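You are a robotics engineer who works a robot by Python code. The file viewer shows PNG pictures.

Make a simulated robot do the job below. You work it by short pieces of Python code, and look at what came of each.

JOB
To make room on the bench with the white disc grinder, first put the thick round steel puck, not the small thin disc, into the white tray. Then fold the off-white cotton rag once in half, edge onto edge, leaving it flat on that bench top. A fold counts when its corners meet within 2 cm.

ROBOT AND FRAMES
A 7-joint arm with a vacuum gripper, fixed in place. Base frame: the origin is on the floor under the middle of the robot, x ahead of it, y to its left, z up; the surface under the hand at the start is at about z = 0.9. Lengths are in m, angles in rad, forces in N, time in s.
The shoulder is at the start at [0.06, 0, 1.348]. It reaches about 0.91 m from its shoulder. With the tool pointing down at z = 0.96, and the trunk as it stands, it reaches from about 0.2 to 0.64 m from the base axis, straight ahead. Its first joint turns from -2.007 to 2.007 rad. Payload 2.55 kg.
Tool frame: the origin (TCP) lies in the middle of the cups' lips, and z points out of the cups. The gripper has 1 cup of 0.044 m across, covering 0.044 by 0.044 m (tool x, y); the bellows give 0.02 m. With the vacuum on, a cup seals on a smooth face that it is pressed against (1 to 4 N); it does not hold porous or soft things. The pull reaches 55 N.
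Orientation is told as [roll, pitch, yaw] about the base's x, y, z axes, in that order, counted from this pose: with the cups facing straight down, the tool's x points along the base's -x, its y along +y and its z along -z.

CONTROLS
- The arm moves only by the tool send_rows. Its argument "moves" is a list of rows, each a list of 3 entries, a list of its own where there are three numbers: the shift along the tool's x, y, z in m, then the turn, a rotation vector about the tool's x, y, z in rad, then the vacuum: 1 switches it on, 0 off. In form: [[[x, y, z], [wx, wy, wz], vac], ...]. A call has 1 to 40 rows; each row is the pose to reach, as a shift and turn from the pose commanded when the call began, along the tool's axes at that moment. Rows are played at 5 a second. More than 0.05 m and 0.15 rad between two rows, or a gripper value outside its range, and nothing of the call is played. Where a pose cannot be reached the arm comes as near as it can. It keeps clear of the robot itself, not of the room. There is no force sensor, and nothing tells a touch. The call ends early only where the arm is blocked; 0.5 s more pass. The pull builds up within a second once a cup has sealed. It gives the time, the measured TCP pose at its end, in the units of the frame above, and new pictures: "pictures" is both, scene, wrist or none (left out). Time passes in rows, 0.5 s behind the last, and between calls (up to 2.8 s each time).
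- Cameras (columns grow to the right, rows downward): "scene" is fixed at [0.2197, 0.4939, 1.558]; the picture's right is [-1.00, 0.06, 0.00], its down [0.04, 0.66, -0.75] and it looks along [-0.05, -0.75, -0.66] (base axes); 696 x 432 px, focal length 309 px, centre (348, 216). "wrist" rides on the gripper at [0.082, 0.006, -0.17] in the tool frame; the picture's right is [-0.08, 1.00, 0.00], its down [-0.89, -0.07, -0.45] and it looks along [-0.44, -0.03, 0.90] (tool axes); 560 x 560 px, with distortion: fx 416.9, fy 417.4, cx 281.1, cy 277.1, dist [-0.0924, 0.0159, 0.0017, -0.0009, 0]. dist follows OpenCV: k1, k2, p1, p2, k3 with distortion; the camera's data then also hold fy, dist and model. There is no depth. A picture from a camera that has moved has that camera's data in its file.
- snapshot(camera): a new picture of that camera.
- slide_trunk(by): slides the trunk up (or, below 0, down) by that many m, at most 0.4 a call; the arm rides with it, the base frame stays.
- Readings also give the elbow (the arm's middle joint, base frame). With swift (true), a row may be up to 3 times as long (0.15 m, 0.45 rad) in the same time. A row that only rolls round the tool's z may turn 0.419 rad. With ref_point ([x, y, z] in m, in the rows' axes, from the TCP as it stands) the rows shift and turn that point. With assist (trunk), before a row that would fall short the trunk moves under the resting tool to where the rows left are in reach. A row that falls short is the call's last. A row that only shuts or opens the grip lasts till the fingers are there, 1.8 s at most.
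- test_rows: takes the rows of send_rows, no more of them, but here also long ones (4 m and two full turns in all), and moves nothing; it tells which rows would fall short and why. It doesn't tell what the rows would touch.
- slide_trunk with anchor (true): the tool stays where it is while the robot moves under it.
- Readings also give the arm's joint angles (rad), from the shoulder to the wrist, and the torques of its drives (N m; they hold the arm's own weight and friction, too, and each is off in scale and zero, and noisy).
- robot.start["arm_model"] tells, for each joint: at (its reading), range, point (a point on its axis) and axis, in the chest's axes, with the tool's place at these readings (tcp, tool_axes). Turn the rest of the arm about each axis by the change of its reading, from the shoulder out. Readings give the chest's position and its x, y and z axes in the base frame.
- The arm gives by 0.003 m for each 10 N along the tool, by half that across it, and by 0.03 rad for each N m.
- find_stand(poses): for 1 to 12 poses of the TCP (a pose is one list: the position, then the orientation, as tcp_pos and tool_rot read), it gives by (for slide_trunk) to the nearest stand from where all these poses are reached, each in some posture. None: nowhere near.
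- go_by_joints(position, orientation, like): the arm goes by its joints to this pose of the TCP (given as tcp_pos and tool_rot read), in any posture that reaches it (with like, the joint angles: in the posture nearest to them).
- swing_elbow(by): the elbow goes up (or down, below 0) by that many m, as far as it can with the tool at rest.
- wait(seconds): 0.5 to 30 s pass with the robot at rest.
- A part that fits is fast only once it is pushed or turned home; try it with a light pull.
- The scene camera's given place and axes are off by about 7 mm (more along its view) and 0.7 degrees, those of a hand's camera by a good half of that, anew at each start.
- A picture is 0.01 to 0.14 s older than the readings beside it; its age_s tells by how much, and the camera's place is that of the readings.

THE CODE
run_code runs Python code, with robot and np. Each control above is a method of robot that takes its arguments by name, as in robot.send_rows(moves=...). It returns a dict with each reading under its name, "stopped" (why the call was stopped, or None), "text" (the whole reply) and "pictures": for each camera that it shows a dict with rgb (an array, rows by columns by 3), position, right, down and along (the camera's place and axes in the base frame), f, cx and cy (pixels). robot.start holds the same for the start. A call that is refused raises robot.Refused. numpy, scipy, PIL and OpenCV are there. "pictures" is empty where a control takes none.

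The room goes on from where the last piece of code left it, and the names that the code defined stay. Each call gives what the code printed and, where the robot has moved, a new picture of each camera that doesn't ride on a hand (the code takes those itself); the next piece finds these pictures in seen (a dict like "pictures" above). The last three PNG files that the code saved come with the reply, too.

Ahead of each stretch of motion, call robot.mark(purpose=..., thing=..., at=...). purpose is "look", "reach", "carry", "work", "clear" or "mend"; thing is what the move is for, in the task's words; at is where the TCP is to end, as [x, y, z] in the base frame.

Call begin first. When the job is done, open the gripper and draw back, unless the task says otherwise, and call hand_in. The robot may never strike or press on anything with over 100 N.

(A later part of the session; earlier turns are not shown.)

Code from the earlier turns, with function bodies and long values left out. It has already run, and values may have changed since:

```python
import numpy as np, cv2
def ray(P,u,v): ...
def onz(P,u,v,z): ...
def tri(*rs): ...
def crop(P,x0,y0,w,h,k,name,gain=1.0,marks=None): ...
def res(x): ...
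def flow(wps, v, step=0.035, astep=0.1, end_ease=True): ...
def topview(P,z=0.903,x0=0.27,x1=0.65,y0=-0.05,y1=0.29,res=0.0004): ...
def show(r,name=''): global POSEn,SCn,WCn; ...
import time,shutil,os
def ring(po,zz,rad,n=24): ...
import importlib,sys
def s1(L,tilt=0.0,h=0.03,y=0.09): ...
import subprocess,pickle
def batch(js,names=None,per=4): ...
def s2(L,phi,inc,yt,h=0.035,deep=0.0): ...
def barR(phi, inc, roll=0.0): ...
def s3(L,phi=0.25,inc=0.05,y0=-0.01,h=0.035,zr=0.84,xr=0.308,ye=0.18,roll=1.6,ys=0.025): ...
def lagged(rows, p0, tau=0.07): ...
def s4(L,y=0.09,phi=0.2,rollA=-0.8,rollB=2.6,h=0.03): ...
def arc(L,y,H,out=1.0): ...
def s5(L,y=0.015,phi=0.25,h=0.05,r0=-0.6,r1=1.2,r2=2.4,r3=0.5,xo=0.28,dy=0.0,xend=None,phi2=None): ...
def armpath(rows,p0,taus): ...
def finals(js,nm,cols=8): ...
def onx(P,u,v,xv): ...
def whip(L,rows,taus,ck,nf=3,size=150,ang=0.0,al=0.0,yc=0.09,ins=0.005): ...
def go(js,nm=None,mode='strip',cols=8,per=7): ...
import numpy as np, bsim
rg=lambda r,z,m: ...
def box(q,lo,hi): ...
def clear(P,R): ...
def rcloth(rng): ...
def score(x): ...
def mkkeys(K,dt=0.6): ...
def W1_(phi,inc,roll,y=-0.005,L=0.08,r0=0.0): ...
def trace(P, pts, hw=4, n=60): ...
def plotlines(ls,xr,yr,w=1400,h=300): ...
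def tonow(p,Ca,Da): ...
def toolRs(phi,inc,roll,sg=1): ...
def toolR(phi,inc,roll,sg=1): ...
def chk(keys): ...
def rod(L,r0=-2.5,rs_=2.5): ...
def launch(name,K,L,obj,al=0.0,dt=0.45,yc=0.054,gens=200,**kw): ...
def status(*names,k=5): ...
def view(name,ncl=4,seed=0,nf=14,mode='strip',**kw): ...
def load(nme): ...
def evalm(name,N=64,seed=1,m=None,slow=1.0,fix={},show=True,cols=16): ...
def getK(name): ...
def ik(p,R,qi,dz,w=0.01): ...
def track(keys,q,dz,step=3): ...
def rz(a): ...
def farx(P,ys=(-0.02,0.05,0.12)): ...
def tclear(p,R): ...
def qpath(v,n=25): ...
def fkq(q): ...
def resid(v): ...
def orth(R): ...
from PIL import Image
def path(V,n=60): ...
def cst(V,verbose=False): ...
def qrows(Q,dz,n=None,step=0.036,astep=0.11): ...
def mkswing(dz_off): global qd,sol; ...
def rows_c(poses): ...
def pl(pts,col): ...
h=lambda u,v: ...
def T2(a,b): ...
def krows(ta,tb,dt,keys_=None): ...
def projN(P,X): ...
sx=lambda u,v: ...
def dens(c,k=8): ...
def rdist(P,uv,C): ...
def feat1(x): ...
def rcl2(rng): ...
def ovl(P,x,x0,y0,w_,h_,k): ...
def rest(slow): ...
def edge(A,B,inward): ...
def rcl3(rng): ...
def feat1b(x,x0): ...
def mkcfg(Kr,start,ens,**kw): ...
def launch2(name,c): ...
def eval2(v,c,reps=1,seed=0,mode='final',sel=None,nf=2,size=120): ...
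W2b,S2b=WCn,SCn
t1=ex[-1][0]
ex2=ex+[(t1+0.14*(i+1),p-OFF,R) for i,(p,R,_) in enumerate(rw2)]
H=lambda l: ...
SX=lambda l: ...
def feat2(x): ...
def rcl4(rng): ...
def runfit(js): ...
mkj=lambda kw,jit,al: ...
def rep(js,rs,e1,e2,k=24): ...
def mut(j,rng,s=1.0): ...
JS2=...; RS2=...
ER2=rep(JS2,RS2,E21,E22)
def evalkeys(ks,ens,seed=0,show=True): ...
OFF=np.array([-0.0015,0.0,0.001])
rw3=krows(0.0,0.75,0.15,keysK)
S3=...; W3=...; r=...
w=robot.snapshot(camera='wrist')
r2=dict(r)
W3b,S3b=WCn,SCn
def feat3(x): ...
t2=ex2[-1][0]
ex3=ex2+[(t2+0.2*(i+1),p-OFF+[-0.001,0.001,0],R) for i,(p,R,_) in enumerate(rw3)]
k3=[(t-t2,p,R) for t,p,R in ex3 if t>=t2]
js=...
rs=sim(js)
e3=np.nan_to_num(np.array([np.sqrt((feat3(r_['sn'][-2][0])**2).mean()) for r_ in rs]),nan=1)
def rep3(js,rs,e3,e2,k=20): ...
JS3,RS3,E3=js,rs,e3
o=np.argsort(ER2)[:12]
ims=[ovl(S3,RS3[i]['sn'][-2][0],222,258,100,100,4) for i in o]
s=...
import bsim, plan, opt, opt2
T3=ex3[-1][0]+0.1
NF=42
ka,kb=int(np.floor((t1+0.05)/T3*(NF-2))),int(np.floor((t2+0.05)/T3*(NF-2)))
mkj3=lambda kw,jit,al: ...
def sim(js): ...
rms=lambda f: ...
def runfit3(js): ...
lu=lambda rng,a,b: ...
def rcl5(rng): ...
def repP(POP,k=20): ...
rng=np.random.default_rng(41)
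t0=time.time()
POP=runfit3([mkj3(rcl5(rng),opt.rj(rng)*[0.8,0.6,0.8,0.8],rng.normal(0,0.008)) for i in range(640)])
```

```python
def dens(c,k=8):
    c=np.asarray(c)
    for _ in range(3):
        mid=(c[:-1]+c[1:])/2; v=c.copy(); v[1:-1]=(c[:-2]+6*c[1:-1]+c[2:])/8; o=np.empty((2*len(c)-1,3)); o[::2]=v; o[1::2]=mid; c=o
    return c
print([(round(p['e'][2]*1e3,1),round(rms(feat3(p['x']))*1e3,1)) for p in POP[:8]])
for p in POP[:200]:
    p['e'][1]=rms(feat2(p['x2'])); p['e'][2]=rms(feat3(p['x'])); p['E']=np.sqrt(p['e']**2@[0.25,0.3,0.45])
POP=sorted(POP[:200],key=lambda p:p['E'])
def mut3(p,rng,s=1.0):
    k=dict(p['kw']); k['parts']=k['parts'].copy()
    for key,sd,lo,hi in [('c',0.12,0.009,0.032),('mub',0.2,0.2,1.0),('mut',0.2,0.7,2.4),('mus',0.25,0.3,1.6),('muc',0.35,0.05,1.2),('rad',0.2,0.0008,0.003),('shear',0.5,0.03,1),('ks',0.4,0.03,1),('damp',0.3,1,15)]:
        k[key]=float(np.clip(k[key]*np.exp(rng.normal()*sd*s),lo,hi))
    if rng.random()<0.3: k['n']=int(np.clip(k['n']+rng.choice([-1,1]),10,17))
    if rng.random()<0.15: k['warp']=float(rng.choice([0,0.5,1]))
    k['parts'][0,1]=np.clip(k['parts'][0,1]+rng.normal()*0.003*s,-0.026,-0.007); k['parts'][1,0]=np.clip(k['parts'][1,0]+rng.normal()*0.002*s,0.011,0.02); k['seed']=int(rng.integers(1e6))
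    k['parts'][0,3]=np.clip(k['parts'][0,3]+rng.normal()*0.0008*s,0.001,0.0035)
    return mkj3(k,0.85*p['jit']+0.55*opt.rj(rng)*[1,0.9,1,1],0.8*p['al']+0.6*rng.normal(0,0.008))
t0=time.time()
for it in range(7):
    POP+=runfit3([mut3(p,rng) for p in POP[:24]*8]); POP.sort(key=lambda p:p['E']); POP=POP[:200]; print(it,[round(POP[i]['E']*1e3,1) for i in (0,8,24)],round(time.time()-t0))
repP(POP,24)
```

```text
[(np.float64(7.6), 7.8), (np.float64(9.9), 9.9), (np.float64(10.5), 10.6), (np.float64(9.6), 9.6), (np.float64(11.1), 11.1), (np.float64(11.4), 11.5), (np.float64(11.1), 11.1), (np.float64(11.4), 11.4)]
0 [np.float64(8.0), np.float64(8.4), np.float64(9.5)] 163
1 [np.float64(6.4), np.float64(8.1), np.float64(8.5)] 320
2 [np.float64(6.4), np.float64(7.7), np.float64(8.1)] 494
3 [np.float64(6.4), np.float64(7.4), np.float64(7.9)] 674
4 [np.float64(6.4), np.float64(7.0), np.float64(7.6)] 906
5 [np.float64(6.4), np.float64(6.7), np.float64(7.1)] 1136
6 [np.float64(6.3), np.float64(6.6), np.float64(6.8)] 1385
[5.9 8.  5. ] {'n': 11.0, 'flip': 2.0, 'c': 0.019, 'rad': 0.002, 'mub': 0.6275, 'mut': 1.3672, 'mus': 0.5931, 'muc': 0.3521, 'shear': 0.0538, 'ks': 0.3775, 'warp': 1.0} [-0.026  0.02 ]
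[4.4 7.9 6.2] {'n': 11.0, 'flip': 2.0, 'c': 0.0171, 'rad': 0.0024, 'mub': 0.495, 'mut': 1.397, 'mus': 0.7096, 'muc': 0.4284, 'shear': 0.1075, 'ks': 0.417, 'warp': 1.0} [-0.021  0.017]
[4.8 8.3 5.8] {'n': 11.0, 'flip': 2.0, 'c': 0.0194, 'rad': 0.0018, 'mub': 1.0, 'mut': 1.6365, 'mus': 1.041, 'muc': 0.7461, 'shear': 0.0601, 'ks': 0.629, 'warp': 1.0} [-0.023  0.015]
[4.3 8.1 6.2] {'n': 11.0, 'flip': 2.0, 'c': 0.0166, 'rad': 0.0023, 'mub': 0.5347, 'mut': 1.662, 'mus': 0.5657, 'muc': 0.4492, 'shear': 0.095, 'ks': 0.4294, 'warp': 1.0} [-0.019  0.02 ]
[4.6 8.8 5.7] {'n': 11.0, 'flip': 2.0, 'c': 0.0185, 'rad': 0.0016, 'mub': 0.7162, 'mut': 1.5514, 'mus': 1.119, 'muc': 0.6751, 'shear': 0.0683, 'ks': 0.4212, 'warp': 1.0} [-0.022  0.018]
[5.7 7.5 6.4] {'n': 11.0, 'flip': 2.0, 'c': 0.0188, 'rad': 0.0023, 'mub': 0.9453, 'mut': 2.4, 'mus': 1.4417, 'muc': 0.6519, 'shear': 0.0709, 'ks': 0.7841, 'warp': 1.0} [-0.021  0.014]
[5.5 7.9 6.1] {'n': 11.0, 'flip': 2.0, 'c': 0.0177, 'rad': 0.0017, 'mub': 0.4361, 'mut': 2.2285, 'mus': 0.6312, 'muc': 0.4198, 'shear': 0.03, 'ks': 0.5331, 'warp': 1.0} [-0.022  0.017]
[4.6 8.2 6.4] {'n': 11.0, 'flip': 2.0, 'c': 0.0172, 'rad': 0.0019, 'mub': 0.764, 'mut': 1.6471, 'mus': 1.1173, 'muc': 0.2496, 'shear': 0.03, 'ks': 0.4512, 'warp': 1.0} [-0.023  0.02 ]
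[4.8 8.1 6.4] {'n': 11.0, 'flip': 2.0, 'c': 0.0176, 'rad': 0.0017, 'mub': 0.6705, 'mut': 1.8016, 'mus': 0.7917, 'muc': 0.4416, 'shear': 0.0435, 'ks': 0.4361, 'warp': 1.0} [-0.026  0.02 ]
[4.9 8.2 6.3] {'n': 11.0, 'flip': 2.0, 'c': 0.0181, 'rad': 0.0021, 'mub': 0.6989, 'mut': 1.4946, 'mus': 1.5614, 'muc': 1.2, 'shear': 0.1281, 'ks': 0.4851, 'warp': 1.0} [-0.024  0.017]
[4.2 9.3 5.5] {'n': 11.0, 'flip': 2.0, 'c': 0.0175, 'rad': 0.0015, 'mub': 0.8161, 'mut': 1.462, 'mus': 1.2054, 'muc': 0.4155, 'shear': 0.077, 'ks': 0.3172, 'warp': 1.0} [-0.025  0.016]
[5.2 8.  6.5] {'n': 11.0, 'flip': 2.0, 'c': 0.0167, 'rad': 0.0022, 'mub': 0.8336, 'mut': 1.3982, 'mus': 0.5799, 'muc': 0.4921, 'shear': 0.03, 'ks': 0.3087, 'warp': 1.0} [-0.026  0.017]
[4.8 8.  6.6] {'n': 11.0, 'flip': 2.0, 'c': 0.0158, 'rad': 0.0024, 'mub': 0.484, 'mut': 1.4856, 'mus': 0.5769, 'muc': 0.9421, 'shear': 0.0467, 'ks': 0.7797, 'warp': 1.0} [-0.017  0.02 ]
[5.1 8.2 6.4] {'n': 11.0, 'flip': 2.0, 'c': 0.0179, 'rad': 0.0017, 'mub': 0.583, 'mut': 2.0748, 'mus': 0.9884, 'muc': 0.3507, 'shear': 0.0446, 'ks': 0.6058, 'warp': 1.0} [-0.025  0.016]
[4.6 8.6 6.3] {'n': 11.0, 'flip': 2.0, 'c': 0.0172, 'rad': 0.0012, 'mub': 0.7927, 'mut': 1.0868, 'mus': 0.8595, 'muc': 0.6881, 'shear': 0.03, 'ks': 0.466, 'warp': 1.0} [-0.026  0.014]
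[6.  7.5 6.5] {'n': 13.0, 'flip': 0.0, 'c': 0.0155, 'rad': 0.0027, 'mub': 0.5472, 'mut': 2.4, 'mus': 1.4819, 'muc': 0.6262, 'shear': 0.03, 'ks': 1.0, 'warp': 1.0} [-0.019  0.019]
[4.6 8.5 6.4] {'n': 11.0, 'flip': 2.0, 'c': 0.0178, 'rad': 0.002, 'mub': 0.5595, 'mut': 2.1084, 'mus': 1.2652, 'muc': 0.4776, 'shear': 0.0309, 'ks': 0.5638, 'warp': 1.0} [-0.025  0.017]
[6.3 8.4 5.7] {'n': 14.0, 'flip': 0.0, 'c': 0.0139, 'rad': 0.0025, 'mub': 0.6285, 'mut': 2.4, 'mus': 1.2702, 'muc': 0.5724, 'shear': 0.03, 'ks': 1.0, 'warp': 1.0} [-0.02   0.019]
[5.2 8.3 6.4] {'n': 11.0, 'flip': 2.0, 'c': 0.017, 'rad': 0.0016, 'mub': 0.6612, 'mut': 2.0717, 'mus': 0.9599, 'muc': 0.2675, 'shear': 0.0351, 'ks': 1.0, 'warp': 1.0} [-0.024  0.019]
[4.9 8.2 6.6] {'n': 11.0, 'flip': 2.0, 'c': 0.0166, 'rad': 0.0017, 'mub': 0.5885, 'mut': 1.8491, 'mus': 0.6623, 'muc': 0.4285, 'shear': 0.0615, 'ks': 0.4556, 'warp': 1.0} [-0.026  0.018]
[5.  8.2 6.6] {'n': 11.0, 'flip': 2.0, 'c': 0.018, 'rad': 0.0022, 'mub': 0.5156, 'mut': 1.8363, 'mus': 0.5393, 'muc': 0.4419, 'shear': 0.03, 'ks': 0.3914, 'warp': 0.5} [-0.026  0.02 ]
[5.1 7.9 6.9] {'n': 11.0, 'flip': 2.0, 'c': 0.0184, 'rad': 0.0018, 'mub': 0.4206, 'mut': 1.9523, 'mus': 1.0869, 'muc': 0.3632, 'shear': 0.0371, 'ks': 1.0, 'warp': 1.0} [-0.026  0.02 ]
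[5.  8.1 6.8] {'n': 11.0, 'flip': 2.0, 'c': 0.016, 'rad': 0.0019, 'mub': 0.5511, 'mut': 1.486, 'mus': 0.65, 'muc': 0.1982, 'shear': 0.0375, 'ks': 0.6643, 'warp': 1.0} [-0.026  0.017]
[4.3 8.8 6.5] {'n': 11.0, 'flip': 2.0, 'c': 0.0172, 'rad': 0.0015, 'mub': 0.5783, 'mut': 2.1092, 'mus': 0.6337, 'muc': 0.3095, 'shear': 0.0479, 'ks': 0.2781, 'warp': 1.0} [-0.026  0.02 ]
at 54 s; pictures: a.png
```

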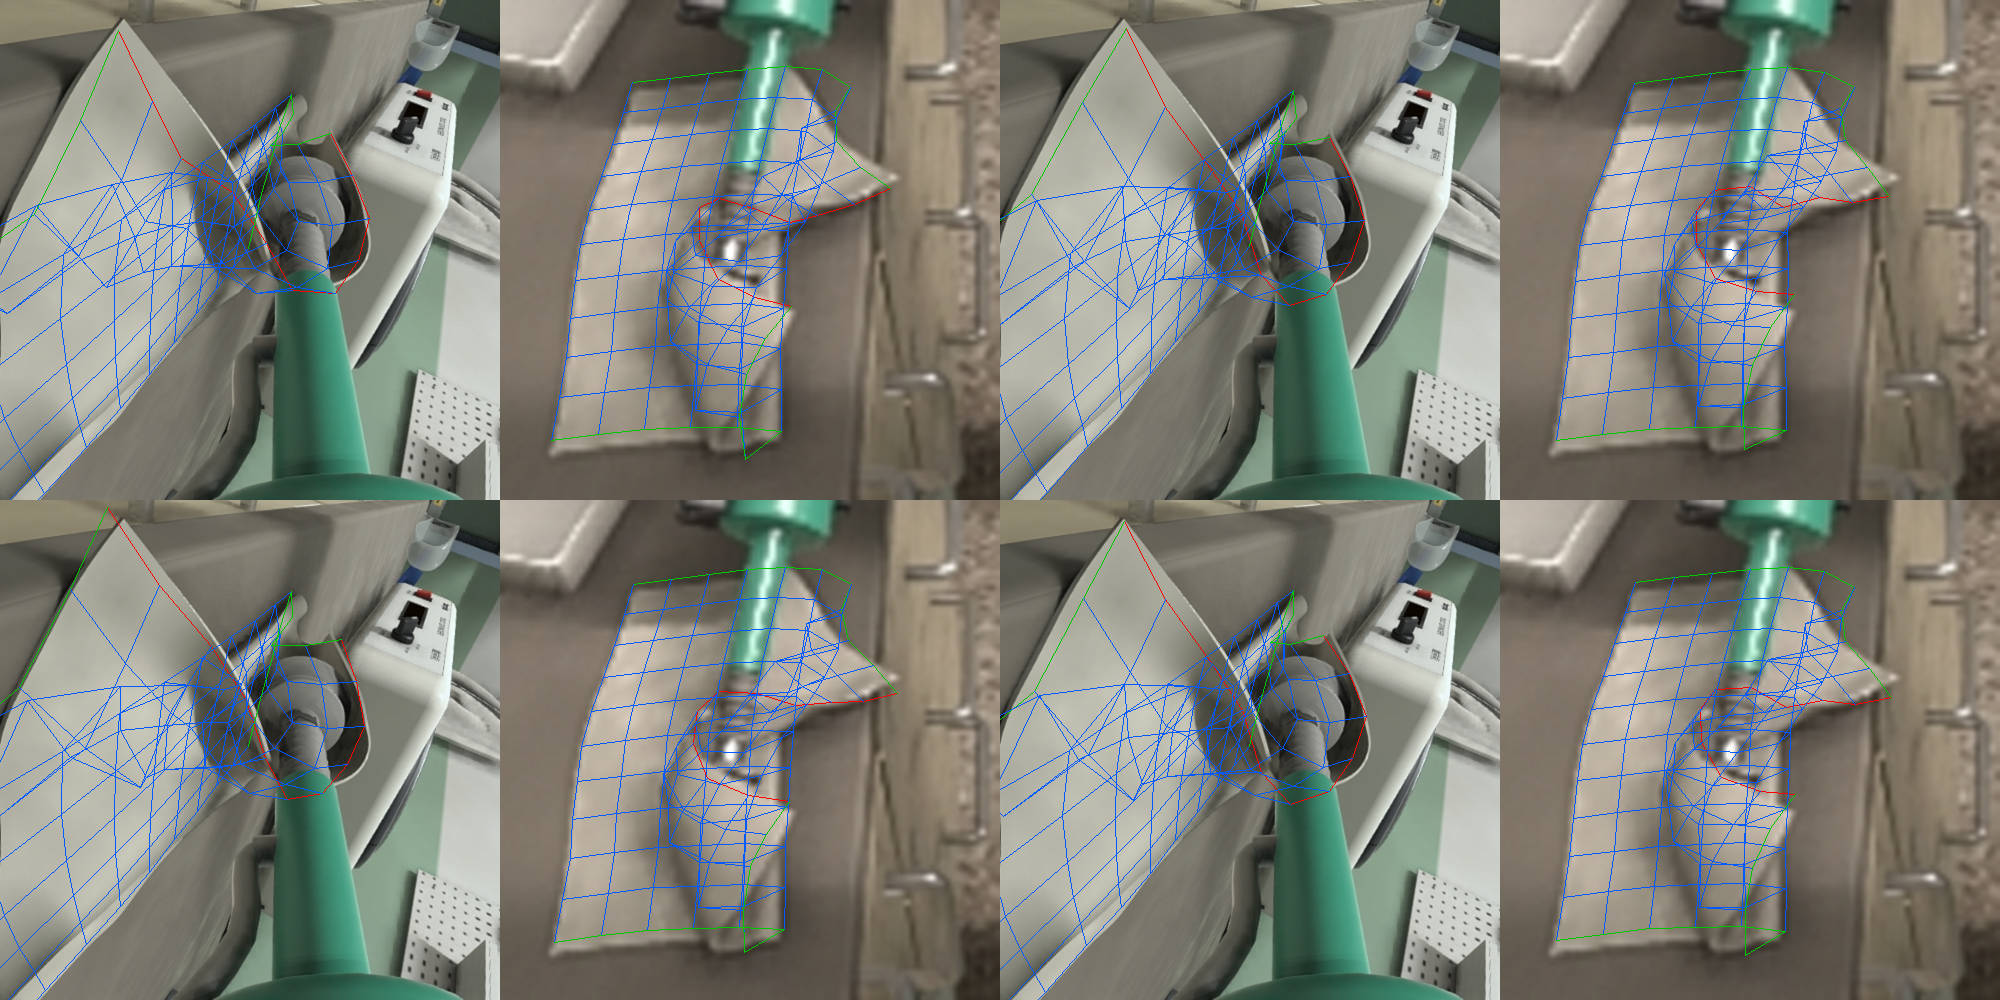

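```python
s=open('bsim.py').read()
if 's.sub' not in s:
    s=s.replace("s.B=len(cf); s.dt=1e-3;","s.B=len(cf); s.sub=10 if max(c['ks'] for c in cf)>1.01 or max(c['n'] for c in cf)>17 else 5; s.dt=5e-3/s.sub;").replace("for j in range(5):\n                e=s.D@x","for j in range(s.sub):\n                e=s.D@x").replace("0.0006*dot(s.D@v,e)","0.6*dt*dot(s.D@v,e)")
    open('bsim.py','w').write(s)
print(s.count('s.sub'))
for m_ in ('bsim','plan','opt','opt2'): sys.modules.pop(m_,None)
import bsim, plan, opt, opt2
from scipy.ndimage import distance_transform_edt as edt
def mkmask(poly):
    m=np.zeros((1092,1200),np.uint8); cv2.fillPoly(m,[np.array(poly,np.int32)],1); return edt(1-m)/2300.
D3=mkmask([(530,157),(655,145),(725,130),(780,215),(850,260),(790,290),(708,322),(708,415),(724,424),(708,460),(705,575),(632,592),(615,580),(432,595),(455,420),(485,300)])
D2=mkmask([(530,152),(680,135),(740,120),(795,125),(830,190),(890,241),(850,270),(800,275),(748,295),(818,348),(740,480),(738,548),(720,556),(457,582),(475,380),(490,290)])
def outside(P,D,x):
    out=[]
    for c in (x[0],x[:,0],x[:,-1],x[1:-1,1:-1].reshape(-1,3)):
        uv=np.nan_to_num((projN(P,c)-[160,250]+.5)*6).astype(int); out.append(D[np.clip(uv[:,1],0,1091),np.clip(uv[:,0],0,1199)].max())
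    return np.array(out)*[1.5,2.5,1.5,1.5]
def dens(c,k=8):
    u=np.linspace(0,len(c)-1,(len(c)-1)*k+1); return np.c_[[np.interp(u,np.arange(len(c)),c[:,i]) for i in range(3)]].T
def runfit3(js):
    rs=sim(js); out=[]
    for j,r_ in zip(js,rs):
        sn=r_['sn']; x2,x3=np.nan_to_num(sn[kb][0]),np.nan_to_num(sn[-2][0]); e=np.array([rms(feat1b(sn[ka][0],sn[0][0])),rms(np.r_[feat2(x2),outside(S2b,D2,x2)]),rms(np.r_[feat3(x3),outside(S3,D3,x3)])])
        out.append(dict(kw=j['kw'],jit=j['jit'],al=j['al'],e=e,E=np.sqrt(e**2@[0.3,0.3,0.4]),x=x3,x2=x2))
    return out
POPa=POP
def rcl6(rng):
    k=rcl5(rng); k.update(n=int(rng.integers(10,20)),ks=lu(rng,1.5,6),shear=lu(rng,0.1,1),c=rng.uniform(0.011,0.024)); return k
t0=time.time(); POP=runfit3([mkj3(rcl6(rng),opt.rj(rng)*[0.8,0.6,0.8,0.8],rng.normal(0,0.008)) for i in range(384)]); print(time.time()-t0); repP(POP)
```

```text
3
813.5854132175446
[ 4.2 10.6 10.5] {'n': 11.0, 'flip': 2.0, 'c': 0.0152, 'rad': 0.0011, 'mub': 0.6752, 'mut': 1.6485, 'mus': 0.9104, 'muc': 0.5608, 'shear': 0.1145, 'ks': 1.5194, 'warp': 1.0} [-0.018  0.018]
[ 3.8  9.1 12. ] {'n': 13.0, 'flip': 2.0, 'c': 0.0168, 'rad': 0.0016, 'mub': 0.6281, 'mut': 1.6209, 'mus': 0.7041, 'muc': 0.843, 'shear': 0.2931, 'ks': 2.0938, 'warp': 1.0} [-0.015  0.012]
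[ 3.4 11.9 12.2] {'n': 12.0, 'flip': 2.0, 'c': 0.0147, 'rad': 0.002, 'mub': 0.6362, 'mut': 1.4454, 'mus': 0.9434, 'muc': 0.8727, 'shear': 0.4409, 'ks': 5.3748, 'warp': 1.0} [-0.016  0.012]
[ 5.8 11.1 12.9] {'n': 13.0, 'flip': 2.0, 'c': 0.0114, 'rad': 0.0011, 'mub': 0.4207, 'mut': 1.0723, 'mus': 1.008, 'muc': 0.8745, 'shear': 0.1155, 'ks': 2.0312, 'warp': 1.0} [-0.019  0.018]
[ 4.1 11.4 13.9] {'n': 14.0, 'flip': 2.0, 'c': 0.0143, 'rad': 0.0022, 'mub': 0.2932, 'mut': 1.3597, 'mus': 0.7127, 'muc': 0.5742, 'shear': 0.1117, 'ks': 2.0322, 'warp': 1.0} [-0.016  0.018]
[ 5.8 12.7 13.5] {'n': 12.0, 'flip': 2.0, 'c': 0.0113, 'rad': 0.0021, 'mub': 0.5075, 'mut': 1.3887, 'mus': 0.5564, 'muc': 0.7734, 'shear': 0.1026, 'ks': 2.2201, 'warp': 0.5} [-0.009  0.018]
[ 3.8 12.7 14.4] {'n': 17.0, 'flip': 2.0, 'c': 0.0158, 'rad': 0.0018, 'mub': 0.4775, 'mut': 1.3902, 'mus': 1.0488, 'muc': 0.5977, 'shear': 0.9425, 'ks': 2.513, 'warp': 0.5} [-0.017  0.018]
[ 4.8 11.9 14.9] {'n': 16.0, 'flip': 2.0, 'c': 0.0116, 'rad': 0.0018, 'mub': 0.3166, 'mut': 1.6262, 'mus': 0.5454, 'muc': 0.4177, 'shear': 0.7213, 'ks': 1.7869, 'warp': 0.5} [-0.01   0.018]
[ 3.6 13.2 14.5] {'n': 18.0, 'flip': 0.0, 'c': 0.015, 'rad': 0.0023, 'mub': 0.4799, 'mut': 1.3258, 'mus': 0.8447, 'muc': 0.6703, 'shear': 0.176, 'ks': 4.1634, 'warp': 0.5} [-0.01   0.018]
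[ 5.5 13.1 14.1] {'n': 18.0, 'flip': 0.0, 'c': 0.0152, 'rad': 0.0022, 'mub': 0.5588, 'mut': 1.408, 'mus': 0.4237, 'muc': 0.8989, 'shear': 0.1698, 'ks': 2.9167, 'warp': 1.0} [-0.013  0.012]
[ 5.7 12.2 14.7] {'n': 15.0, 'flip': 0.0, 'c': 0.0117, 'rad': 0.0011, 'mub': 0.4819, 'mut': 1.6729, 'mus': 0.9653, 'muc': 0.5392, 'shear': 0.5843, 'ks': 1.7971, 'warp': 1.0} [-0.015  0.012]
[ 6.9 13.  13.9] {'n': 15.0, 'flip': 2.0, 'c': 0.0111, 'rad': 0.001, 'mub': 0.3903, 'mut': 1.2419, 'mus': 0.4568, 'muc': 0.4945, 'shear': 0.8521, 'ks': 5.2909, 'warp': 1.0} [-0.018  0.018]
[ 5.6  8.  16.9] {'n': 14.0, 'flip': 2.0, 'c': 0.0121, 'rad': 0.0016, 'mub': 0.6855, 'mut': 1.9404, 'mus': 1.1702, 'muc': 0.4913, 'shear': 0.6416, 'ks': 3.0292, 'warp': 1.0} [-0.015  0.018]
[ 4.4 11.5 15.8] {'n': 18.0, 'flip': 0.0, 'c': 0.0133, 'rad': 0.0021, 'mub': 0.6829, 'mut': 1.7305, 'mus': 0.477, 'muc': 0.825, 'shear': 0.1706, 'ks': 1.5907, 'warp': 0.5} [-0.017  0.018]
[ 3.3 11.8 16.2] {'n': 19.0, 'flip': 1.0, 'c': 0.0132, 'rad': 0.0018, 'mub': 0.6565, 'mut': 1.8981, 'mus': 0.9569, 'muc': 0.758, 'shear': 0.5012, 'ks': 1.9637, 'warp': 1.0} [-0.016  0.018]
[ 4.1 13.4 15.5] {'n': 17.0, 'flip': 2.0, 'c': 0.0148, 'rad': 0.001, 'mub': 0.6742, 'mut': 1.4936, 'mus': 0.6401, 'muc': 0.7266, 'shear': 0.5475, 'ks': 1.5959, 'warp': 1.0} [-0.014  0.018]
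[ 6.9 13.4 15.1] {'n': 16.0, 'flip': 0.0, 'c': 0.0126, 'rad': 0.0013, 'mub': 0.3347, 'mut': 1.8409, 'mus': 1.194, 'muc': 0.9633, 'shear': 0.4689, 'ks': 4.6664, 'warp': 1.0} [-0.016  0.018]
[ 5.3 13.6 15.6] {'n': 11.0, 'flip': 2.0, 'c': 0.0129, 'rad': 0.0012, 'mub': 0.5685, 'mut': 1.0431, 'mus': 1.2046, 'muc': 0.5761, 'shear': 0.2219, 'ks': 2.2146, 'warp': 0.5} [-0.015  0.018]
[ 3.4 13.2 16.3] {'n': 17.0, 'flip': 2.0, 'c': 0.016, 'rad': 0.0019, 'mub': 0.4324, 'mut': 1.399, 'mus': 1.2328, 'muc': 0.9878, 'shear': 0.9961, 'ks': 2.6987, 'warp': 1.0} [-0.014  0.018]
[ 6.  15.1 14.7] {'n': 10.0, 'flip': 2.0, 'c': 0.0117, 'rad': 0.001, 'mub': 0.426, 'mut': 1.8988, 'mus': 0.4137, 'muc': 0.8905, 'shear': 0.1541, 'ks': 4.5916, 'warp': 1.0} [-0.016  0.018]
at 54 s; pictures: a.png
```

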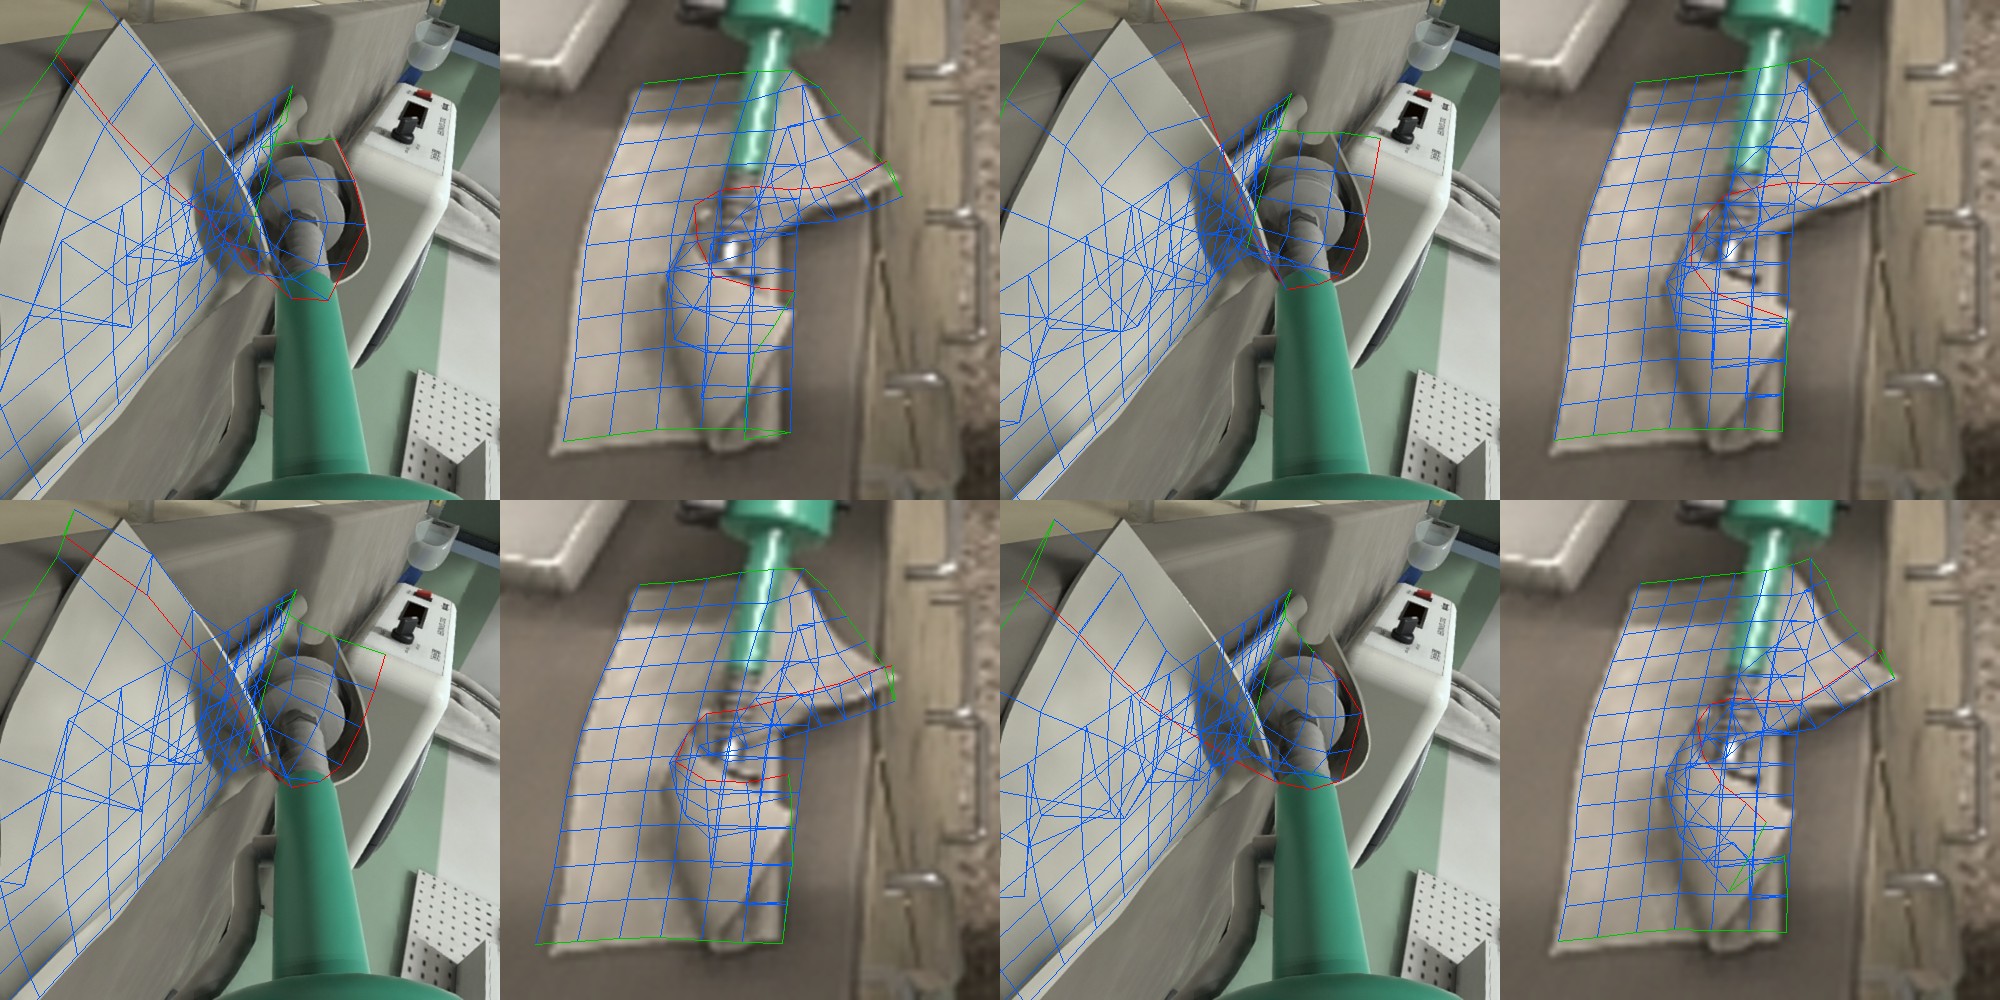

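```python
s=open('bsim.py').read()
s=s.replace("((i+j)%2 if flip==2 else flip)","((i+j+flip)%2 if flip>=2 else flip)"); open('bsim.py','w').write(s)
for m_ in ('bsim','plan','opt','opt2'): sys.modules.pop(m_,None)
import bsim, plan, opt, opt2
def mut3(p,rng,s=1.0):
    k=dict(p['kw']); k['parts']=k['parts'].copy()
    for key,sd,lo,hi in [('c',0.12,0.009,0.032),('mub',0.2,0.2,1.0),('mut',0.2,0.7,2.4),('mus',0.25,0.3,1.6),('muc',0.35,0.05,1.2),('rad',0.2,0.0008,0.003),('shear',0.5,0.08,1),('ks',0.4,0.5,6),('damp',0.3,1,15)]:
        k[key]=float(np.clip(k[key]*np.exp(rng.normal()*sd*s),lo,hi))
    if rng.random()<0.3: k['n']=int(np.clip(k['n']+rng.choice([-1,1]),9,16))
    if rng.random()<0.15: k['warp']=float(rng.choice([0,0.5,1]))
    if rng.random()<0.3 and k['flip']>=2: k['flip']=5-k['flip']
    k['parts'][0,1]=np.clip(k['parts'][0,1]+rng.normal()*0.003*s,-0.024,-0.007); k['parts'][1,0]=np.clip(k['parts'][1,0]+rng.normal()*0.002*s,0.011,0.02); k['seed']=int(rng.integers(1e6))
    return mkj3(k,0.85*p['jit']+0.55*opt.rj(rng)*[1,0.9,1,1],0.8*p['al']+0.6*rng.normal(0,0.008))
t0=time.time(); par=[p for p in POP if p['kw']['n']<=16][:8]+POPa[:1]+[p for p in POPa if p['kw']['flip']==0][:1]+[p for p in POP if p['kw']['n']<=16][:6]
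for it in range(5):
    POP+=runfit3([mut3(p,rng) for p in par*8]); POP.sort(key=lambda p:p['E']); POP=POP[:200]; par=[p for p in POP if p['kw']['n']<=16][:16]; print(it,[round(POP[i]['E']*1e3,1) for i in (0,8,24)],round(time.time()-t0))
repP(POP,24)
```

```text
0 [np.float64(9.0), np.float64(9.3), np.float64(10.6)] 199
1 [np.float64(8.7), np.float64(9.2), np.float64(9.8)] 372
2 [np.float64(8.7), np.float64(9.0), np.float64(9.5)] 532
3 [np.float64(8.3), np.float64(8.9), np.float64(9.3)] 680
4 [np.float64(7.9), np.float64(8.8), np.float64(9.2)] 794
[ 4.4  6.7 10.4] {'n': 9.0, 'flip': 3.0, 'c': 0.019, 'rad': 0.001, 'mub': 0.6459, 'mut': 2.4, 'mus': 1.2687, 'muc': 0.3381, 'shear': 0.099, 'ks': 1.6598, 'warp': 0.0} [-0.014  0.02 ]
[ 3.8 10.2  9.1] {'n': 11.0, 'flip': 3.0, 'c': 0.019, 'rad': 0.0012, 'mub': 1.0, 'mut': 2.4, 'mus': 0.947, 'muc': 0.4619, 'shear': 0.1151, 'ks': 0.5726, 'warp': 0.0} [-0.021  0.013]
[ 5.4 10.6  8.4] {'n': 13.0, 'flip': 3.0, 'c': 0.0157, 'rad': 0.0014, 'mub': 0.5308, 'mut': 2.3774, 'mus': 0.7225, 'muc': 0.4567, 'shear': 0.2896, 'ks': 3.1965, 'warp': 0.0} [-0.018  0.018]
[ 4.5  8.4 10.6] {'n': 11.0, 'flip': 2.0, 'c': 0.0171, 'rad': 0.0015, 'mub': 0.7685, 'mut': 2.4, 'mus': 0.91, 'muc': 0.8185, 'shear': 0.1299, 'ks': 0.8214, 'warp': 0.0} [-0.023  0.016]
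[ 3.9  9.1 10.7] {'n': 12.0, 'flip': 2.0, 'c': 0.0146, 'rad': 0.0013, 'mub': 0.6558, 'mut': 2.0173, 'mus': 1.1418, 'muc': 0.5582, 'shear': 0.154, 'ks': 1.3884, 'warp': 0.0} [-0.017  0.016]
[6.5 9.1 9.9] {'n': 11.0, 'flip': 2.0, 'c': 0.0094, 'rad': 0.003, 'mub': 0.7751, 'mut': 0.8984, 'mus': 0.5082, 'muc': 0.2578, 'shear': 0.08, 'ks': 1.9711, 'warp': 0.5} [-0.007  0.019]
[ 3.3 10.7  9.8] {'n': 11.0, 'flip': 3.0, 'c': 0.0176, 'rad': 0.0012, 'mub': 0.7257, 'mut': 1.6419, 'mus': 0.4665, 'muc': 0.495, 'shear': 0.08, 'ks': 0.5, 'warp': 0.0} [-0.021  0.017]
[ 5.8  7.2 11.4] {'n': 13.0, 'flip': 0.0, 'c': 0.0151, 'rad': 0.0026, 'mub': 0.5176, 'mut': 2.3593, 'mus': 1.6, 'muc': 1.2, 'shear': 0.08, 'ks': 1.0359, 'warp': 1.0} [-0.023  0.017]
[ 4.2  9.4 10.6] {'n': 13.0, 'flip': 2.0, 'c': 0.0155, 'rad': 0.0015, 'mub': 0.4544, 'mut': 1.6955, 'mus': 0.7735, 'muc': 1.1816, 'shear': 0.2923, 'ks': 1.5149, 'warp': 1.0} [-0.017  0.018]
[ 3.9  9.8 10.5] {'n': 11.0, 'flip': 2.0, 'c': 0.0192, 'rad': 0.001, 'mub': 1.0, 'mut': 2.4, 'mus': 0.7095, 'muc': 0.6533, 'shear': 0.08, 'ks': 1.258, 'warp': 1.0} [-0.024  0.014]
[ 6.1  9.1 10.2] {'n': 11.0, 'flip': 2.0, 'c': 0.0101, 'rad': 0.003, 'mub': 0.6156, 'mut': 1.4107, 'mus': 0.4998, 'muc': 0.2788, 'shear': 0.08, 'ks': 2.5989, 'warp': 0.5} [-0.007  0.02 ]
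[ 4.5 12.   8.5] {'n': 11.0, 'flip': 2.0, 'c': 0.0158, 'rad': 0.0013, 'mub': 0.7699, 'mut': 2.4, 'mus': 0.9316, 'muc': 0.6458, 'shear': 0.1212, 'ks': 1.1875, 'warp': 0.0} [-0.019  0.016]
[ 4.   8.2 11.6] {'n': 11.0, 'flip': 2.0, 'c': 0.0184, 'rad': 0.0014, 'mub': 0.8033, 'mut': 1.6125, 'mus': 0.5022, 'muc': 0.471, 'shear': 0.0982, 'ks': 0.8539, 'warp': 1.0} [-0.022  0.015]
[ 4.   6.6 12.3] {'n': 11.0, 'flip': 2.0, 'c': 0.0174, 'rad': 0.0011, 'mub': 1.0, 'mut': 1.0087, 'mus': 0.7579, 'muc': 0.7846, 'shear': 0.1587, 'ks': 1.7112, 'warp': 1.0} [-0.024  0.02 ]
[ 4.   8.  11.8] {'n': 11.0, 'flip': 2.0, 'c': 0.0185, 'rad': 0.0011, 'mub': 1.0, 'mut': 2.4, 'mus': 0.5043, 'muc': 0.9403, 'shear': 0.0917, 'ks': 1.1387, 'warp': 1.0} [-0.023  0.016]
[ 3.8 10.2 10.5] {'n': 11.0, 'flip': 2.0, 'c': 0.0156, 'rad': 0.0013, 'mub': 0.5455, 'mut': 1.7574, 'mus': 0.9848, 'muc': 0.58, 'shear': 0.08, 'ks': 2.4855, 'warp': 1.0} [-0.018  0.016]
[ 4.5  9.8 10.7] {'n': 11.0, 'flip': 2.0, 'c': 0.0155, 'rad': 0.0015, 'mub': 0.6458, 'mut': 2.4, 'mus': 1.1032, 'muc': 0.9613, 'shear': 0.0893, 'ks': 1.6557, 'warp': 0.0} [-0.016  0.014]
[ 5.4  9.3 10.8] {'n': 13.0, 'flip': 2.0, 'c': 0.0163, 'rad': 0.0019, 'mub': 0.5161, 'mut': 1.376, 'mus': 0.8131, 'muc': 0.5546, 'shear': 0.2048, 'ks': 3.0934, 'warp': 1.0} [-0.013  0.011]
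[ 3.8  8.8 11.6] {'n': 11.0, 'flip': 3.0, 'c': 0.0153, 'rad': 0.0012, 'mub': 0.5219, 'mut': 2.4, 'mus': 1.1438, 'muc': 0.3872, 'shear': 0.1263, 'ks': 1.7946, 'warp': 0.0} [-0.017  0.019]
[ 4.1 10.6 10.3] {'n': 10.0, 'flip': 3.0, 'c': 0.0177, 'rad': 0.0011, 'mub': 0.7769, 'mut': 2.4, 'mus': 1.1586, 'muc': 0.3797, 'shear': 0.08, 'ks': 1.0081, 'warp': 0.0} [-0.011  0.02 ]
[ 3.5  8.9 11.7] {'n': 11.0, 'flip': 2.0, 'c': 0.018, 'rad': 0.001, 'mub': 0.9041, 'mut': 2.4, 'mus': 0.6172, 'muc': 0.5076, 'shear': 0.0896, 'ks': 0.8449, 'warp': 1.0} [-0.023  0.016]
[ 4.2 10.6 10.5] {'n': 11.0, 'flip': 2.0, 'c': 0.0152, 'rad': 0.0011, 'mub': 0.6752, 'mut': 1.6485, 'mus': 0.9104, 'muc': 0.5608, 'shear': 0.1145, 'ks': 1.5194, 'warp': 1.0} [-0.018  0.018]
[ 4.4  9.6 11.1] {'n': 10.0, 'flip': 3.0, 'c': 0.0181, 'rad': 0.0009, 'mub': 0.9002, 'mut': 2.4, 'mus': 1.6, 'muc': 0.3052, 'shear': 0.08, 'ks': 0.7401, 'warp': 0.0} [-0.014  0.018]
[ 3.7  8.  12.3] {'n': 11.0, 'flip': 2.0, 'c': 0.0189, 'rad': 0.0015, 'mub': 0.7546, 'mut': 2.204, 'mus': 0.6874, 'muc': 0.4022, 'shear': 0.0906, 'ks': 1.1504, 'warp': 1.0} [-0.024  0.014]
at 54 s; pictures: a.png
```

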